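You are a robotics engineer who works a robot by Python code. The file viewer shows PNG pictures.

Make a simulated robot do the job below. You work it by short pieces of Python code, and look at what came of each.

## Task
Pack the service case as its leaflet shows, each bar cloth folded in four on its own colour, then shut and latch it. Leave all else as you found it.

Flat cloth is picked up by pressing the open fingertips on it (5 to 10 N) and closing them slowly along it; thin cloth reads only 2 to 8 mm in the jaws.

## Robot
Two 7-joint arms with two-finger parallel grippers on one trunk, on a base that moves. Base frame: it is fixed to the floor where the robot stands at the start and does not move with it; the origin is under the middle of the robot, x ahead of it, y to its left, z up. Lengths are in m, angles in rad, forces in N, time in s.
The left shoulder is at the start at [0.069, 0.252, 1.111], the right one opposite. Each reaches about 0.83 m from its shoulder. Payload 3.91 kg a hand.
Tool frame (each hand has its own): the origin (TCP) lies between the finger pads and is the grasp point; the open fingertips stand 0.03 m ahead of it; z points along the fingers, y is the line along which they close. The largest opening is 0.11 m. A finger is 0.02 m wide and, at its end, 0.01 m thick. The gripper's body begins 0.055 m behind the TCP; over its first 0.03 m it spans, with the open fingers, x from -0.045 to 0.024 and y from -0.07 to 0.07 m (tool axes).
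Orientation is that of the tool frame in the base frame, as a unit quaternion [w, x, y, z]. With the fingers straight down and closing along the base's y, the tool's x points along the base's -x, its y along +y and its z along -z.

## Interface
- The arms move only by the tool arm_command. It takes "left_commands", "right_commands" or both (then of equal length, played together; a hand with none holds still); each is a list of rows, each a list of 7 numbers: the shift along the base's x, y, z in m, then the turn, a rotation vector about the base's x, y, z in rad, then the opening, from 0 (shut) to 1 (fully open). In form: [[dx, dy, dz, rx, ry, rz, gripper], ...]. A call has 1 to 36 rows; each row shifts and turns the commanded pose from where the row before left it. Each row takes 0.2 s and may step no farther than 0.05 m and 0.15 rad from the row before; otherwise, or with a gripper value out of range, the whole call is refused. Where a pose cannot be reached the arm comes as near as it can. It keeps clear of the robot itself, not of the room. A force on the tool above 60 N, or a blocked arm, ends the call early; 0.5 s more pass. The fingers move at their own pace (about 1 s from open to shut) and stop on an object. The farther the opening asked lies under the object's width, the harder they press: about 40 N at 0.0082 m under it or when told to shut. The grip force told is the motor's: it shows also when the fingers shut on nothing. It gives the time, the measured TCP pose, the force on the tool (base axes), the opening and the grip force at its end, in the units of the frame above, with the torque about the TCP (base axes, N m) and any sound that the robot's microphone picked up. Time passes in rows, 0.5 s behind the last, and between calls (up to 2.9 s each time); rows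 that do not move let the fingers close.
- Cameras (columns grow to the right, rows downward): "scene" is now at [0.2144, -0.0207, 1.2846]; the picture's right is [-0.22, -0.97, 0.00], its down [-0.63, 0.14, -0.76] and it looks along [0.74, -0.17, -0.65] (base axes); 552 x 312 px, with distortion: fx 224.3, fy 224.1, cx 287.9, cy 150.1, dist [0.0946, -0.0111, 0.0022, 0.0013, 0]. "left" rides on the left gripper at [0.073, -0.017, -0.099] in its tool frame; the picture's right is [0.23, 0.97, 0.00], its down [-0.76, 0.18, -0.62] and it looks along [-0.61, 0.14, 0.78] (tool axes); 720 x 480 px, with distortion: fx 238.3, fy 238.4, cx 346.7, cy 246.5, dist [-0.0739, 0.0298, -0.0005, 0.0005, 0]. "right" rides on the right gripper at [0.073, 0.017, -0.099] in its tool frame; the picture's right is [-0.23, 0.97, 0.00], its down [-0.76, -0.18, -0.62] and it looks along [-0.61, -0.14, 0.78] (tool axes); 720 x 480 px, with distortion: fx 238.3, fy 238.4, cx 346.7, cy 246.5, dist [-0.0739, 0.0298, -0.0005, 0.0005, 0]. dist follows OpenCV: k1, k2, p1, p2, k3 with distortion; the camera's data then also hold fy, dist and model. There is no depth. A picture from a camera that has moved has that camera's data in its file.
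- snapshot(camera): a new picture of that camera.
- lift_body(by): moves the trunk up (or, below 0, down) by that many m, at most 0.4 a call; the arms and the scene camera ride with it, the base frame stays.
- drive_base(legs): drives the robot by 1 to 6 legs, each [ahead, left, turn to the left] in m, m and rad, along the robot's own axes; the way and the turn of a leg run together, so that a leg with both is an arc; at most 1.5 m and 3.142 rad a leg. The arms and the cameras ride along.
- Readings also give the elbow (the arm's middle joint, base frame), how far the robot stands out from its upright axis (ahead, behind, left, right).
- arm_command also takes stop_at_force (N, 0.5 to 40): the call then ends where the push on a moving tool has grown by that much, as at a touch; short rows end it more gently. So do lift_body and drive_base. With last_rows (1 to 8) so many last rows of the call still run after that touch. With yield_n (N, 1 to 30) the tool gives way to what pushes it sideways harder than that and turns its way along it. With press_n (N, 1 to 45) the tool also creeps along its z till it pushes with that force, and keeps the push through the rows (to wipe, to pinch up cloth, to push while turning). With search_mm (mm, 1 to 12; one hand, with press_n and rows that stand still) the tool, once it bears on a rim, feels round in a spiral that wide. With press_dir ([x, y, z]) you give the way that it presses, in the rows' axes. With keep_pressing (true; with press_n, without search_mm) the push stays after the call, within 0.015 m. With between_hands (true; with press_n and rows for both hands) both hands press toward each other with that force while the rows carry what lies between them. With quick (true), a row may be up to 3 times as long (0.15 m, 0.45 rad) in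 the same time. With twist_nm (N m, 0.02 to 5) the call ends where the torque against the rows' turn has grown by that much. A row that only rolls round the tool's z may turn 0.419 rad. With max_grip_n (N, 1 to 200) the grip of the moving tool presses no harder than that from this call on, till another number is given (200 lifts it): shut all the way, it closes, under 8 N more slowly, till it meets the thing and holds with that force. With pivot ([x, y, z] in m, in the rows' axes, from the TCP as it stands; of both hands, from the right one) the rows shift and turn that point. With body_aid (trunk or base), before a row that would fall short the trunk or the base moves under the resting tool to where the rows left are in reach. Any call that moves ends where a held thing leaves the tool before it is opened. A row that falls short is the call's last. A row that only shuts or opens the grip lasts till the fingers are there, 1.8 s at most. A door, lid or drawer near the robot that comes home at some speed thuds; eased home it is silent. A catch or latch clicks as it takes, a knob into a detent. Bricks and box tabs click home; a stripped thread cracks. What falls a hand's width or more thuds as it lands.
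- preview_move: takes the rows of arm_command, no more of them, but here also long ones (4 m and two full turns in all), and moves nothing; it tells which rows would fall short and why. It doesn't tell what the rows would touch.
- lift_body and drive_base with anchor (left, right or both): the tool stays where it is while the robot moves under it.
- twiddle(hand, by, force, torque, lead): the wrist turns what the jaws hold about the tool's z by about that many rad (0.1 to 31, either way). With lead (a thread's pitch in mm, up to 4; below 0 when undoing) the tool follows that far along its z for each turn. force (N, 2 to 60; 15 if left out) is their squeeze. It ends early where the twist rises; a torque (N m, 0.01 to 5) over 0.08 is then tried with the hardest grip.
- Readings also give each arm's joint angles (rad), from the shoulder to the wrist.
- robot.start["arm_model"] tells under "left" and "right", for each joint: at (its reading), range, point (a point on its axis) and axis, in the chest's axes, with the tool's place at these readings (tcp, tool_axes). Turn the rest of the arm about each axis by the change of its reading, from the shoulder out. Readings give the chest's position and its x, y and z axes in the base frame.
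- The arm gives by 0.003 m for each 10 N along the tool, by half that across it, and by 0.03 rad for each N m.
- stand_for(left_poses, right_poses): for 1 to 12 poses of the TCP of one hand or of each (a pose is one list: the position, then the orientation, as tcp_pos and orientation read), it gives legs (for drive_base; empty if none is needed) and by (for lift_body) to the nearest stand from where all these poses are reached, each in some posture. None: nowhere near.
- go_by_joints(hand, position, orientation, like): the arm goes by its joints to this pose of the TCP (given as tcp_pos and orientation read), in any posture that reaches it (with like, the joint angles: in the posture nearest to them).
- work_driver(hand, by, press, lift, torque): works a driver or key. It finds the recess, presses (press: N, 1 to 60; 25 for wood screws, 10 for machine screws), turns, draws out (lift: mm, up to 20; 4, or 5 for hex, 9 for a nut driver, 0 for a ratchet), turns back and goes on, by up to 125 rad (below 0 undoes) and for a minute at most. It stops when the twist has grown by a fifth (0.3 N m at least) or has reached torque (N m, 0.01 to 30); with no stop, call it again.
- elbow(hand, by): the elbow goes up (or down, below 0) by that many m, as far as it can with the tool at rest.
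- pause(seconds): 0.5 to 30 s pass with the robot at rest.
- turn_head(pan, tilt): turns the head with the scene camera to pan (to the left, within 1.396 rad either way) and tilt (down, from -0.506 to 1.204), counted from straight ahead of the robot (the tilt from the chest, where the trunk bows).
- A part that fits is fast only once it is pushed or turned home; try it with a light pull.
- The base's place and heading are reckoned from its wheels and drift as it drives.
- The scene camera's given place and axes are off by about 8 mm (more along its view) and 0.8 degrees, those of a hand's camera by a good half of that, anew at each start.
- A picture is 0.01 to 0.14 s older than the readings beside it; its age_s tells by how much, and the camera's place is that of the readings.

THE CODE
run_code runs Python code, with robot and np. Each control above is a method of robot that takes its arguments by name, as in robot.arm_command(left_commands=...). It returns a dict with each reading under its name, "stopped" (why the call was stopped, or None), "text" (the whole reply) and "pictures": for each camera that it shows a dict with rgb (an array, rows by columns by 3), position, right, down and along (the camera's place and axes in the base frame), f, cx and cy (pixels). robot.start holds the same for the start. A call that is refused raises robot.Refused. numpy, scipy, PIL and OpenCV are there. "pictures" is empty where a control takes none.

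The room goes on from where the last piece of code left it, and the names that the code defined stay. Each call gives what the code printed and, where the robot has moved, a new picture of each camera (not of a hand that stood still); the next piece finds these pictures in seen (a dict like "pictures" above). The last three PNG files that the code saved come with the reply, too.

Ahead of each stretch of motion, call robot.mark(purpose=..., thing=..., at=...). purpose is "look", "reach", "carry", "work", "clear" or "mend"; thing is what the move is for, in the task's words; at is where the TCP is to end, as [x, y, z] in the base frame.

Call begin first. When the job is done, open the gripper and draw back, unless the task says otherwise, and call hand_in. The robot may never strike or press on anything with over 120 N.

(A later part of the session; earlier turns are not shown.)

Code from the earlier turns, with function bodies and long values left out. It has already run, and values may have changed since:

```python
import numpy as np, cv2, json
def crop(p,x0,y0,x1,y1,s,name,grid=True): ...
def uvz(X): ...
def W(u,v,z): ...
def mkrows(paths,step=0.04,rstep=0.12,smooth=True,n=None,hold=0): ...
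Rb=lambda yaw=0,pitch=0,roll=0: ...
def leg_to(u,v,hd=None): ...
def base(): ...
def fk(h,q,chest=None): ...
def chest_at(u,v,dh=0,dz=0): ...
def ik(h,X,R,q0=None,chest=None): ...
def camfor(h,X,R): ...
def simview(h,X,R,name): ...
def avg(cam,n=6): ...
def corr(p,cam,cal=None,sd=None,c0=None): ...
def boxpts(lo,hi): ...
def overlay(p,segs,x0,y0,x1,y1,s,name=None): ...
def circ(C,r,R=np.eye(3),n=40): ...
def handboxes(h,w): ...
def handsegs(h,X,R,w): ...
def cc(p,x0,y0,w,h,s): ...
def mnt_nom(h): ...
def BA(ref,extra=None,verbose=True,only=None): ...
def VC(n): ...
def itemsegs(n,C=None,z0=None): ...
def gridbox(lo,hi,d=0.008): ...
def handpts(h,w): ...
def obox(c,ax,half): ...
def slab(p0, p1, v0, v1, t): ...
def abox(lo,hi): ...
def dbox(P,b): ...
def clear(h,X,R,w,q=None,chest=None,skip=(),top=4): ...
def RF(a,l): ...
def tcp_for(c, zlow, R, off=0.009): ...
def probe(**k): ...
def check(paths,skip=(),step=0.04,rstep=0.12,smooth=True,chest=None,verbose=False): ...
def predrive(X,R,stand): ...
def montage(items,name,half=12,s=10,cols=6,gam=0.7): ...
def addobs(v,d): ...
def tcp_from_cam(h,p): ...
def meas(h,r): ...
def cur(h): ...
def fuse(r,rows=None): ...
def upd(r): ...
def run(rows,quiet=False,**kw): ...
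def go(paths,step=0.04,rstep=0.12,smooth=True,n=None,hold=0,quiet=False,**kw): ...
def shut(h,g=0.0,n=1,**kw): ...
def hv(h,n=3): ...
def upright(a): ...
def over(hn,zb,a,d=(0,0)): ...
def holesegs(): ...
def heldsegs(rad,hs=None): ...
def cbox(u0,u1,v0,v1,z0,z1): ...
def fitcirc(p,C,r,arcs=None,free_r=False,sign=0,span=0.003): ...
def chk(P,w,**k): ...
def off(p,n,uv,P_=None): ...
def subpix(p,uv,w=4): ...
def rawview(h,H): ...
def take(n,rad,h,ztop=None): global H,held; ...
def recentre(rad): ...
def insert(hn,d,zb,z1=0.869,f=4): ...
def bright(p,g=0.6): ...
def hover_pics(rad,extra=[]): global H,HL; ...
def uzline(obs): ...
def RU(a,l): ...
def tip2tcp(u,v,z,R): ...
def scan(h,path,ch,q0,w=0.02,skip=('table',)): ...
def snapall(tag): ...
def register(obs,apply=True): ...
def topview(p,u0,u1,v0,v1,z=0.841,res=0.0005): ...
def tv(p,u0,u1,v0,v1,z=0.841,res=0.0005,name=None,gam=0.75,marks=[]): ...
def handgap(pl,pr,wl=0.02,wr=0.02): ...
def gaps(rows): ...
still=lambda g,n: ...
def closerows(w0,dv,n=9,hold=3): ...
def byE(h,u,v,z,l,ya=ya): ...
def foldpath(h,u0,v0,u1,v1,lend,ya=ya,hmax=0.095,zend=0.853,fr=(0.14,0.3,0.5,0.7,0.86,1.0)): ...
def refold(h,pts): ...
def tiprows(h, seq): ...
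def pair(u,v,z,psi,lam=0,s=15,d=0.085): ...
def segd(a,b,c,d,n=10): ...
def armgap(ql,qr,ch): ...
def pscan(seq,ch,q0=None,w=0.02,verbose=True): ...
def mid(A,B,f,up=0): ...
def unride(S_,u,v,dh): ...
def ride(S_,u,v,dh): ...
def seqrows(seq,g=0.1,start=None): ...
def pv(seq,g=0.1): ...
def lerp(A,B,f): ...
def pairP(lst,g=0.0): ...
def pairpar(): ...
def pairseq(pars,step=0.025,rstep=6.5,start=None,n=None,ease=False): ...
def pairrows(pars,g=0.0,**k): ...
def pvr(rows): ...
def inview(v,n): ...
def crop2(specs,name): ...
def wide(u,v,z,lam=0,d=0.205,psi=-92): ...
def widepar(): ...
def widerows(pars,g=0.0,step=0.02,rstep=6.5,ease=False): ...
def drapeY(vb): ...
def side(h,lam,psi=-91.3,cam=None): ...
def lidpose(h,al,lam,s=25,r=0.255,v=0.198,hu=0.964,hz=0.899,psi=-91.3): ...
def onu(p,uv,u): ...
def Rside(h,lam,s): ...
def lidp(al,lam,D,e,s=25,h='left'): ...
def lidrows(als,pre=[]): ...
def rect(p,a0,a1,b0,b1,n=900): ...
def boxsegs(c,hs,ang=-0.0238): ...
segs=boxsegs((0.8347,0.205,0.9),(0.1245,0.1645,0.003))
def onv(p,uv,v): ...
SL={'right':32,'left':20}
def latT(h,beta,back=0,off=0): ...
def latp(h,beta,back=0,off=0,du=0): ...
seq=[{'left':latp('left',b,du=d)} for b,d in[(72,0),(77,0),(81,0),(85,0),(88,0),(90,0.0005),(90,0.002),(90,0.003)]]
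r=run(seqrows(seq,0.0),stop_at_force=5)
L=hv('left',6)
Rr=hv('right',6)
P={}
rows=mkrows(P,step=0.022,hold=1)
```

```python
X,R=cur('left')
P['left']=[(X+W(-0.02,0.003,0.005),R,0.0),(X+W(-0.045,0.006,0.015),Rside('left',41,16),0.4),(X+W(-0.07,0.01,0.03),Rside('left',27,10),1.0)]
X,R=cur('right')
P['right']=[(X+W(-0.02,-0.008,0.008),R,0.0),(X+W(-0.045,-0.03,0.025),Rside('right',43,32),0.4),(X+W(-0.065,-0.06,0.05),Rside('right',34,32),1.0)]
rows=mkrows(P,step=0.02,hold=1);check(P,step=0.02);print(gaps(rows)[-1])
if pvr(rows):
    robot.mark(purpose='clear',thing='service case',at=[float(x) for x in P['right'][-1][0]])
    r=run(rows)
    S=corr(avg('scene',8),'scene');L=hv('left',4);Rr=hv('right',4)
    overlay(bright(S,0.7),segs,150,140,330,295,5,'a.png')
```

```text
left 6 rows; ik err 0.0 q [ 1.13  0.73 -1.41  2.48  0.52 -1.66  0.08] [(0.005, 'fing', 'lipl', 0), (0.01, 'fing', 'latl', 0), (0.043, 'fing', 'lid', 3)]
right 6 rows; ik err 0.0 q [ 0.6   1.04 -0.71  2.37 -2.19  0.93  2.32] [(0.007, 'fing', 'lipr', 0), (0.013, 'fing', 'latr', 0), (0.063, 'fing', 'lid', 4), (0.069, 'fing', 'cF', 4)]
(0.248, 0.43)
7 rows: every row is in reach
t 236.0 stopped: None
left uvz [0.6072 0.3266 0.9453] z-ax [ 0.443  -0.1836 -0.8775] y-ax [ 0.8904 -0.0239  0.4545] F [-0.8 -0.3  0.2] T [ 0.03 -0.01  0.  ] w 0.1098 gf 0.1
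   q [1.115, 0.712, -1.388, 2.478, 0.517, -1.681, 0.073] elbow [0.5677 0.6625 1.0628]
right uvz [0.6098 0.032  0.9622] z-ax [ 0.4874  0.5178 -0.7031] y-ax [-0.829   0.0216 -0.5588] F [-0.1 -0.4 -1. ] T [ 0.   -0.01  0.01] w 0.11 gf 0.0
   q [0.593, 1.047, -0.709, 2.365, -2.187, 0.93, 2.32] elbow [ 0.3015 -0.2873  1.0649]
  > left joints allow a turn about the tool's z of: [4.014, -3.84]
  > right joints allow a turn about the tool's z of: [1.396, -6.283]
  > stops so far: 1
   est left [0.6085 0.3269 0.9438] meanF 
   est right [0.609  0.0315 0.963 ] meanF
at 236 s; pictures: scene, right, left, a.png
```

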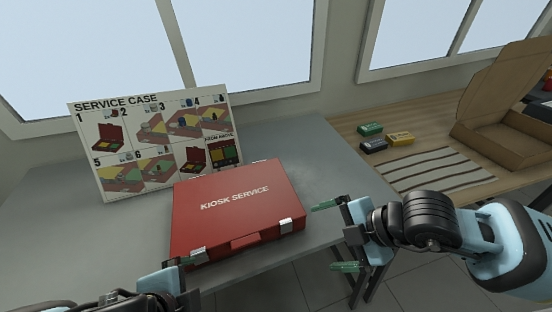

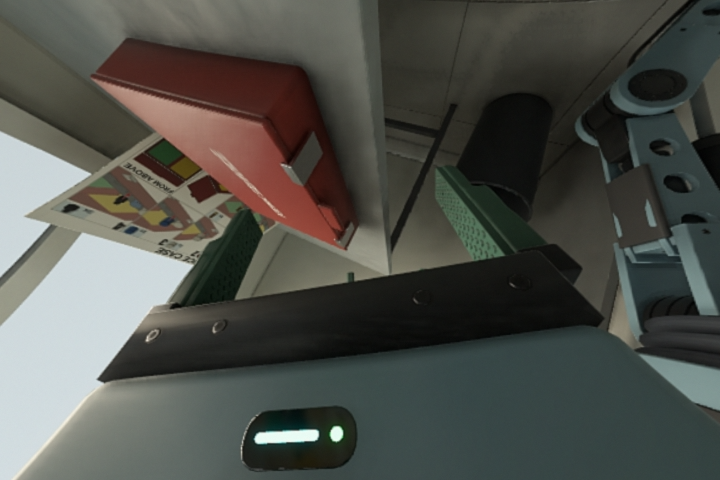

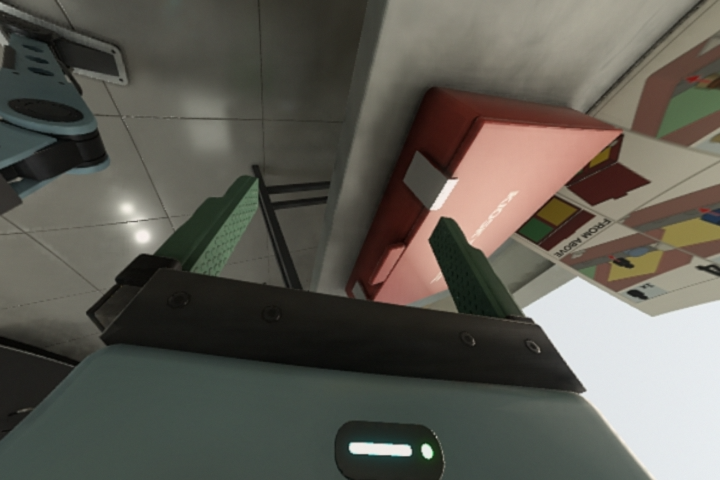

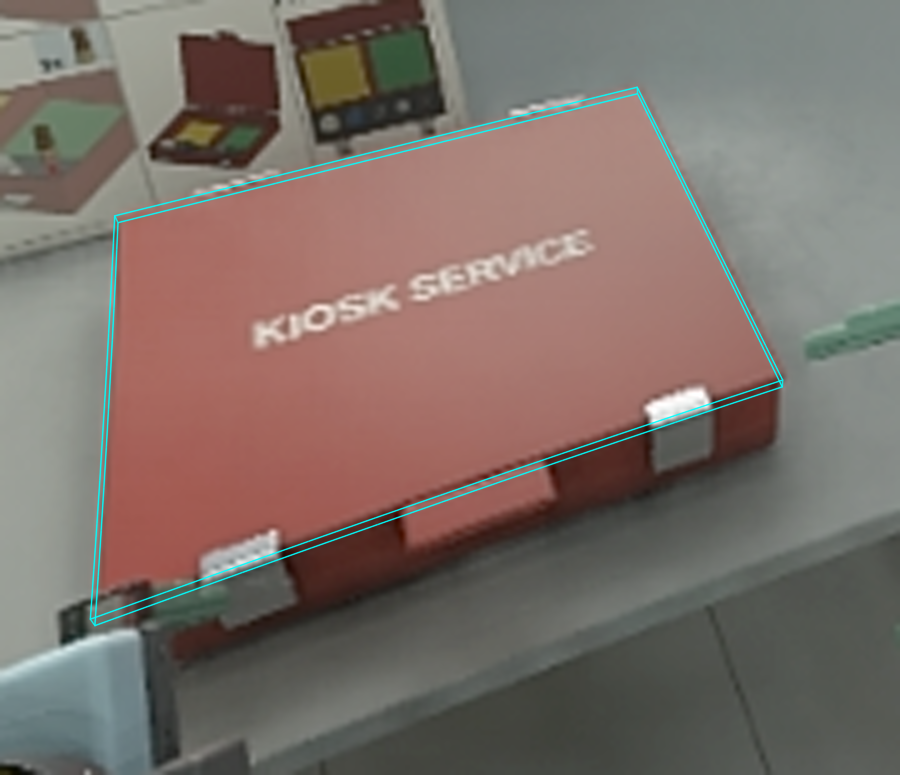

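Request:
hand_in()

```text
Handed in.
```

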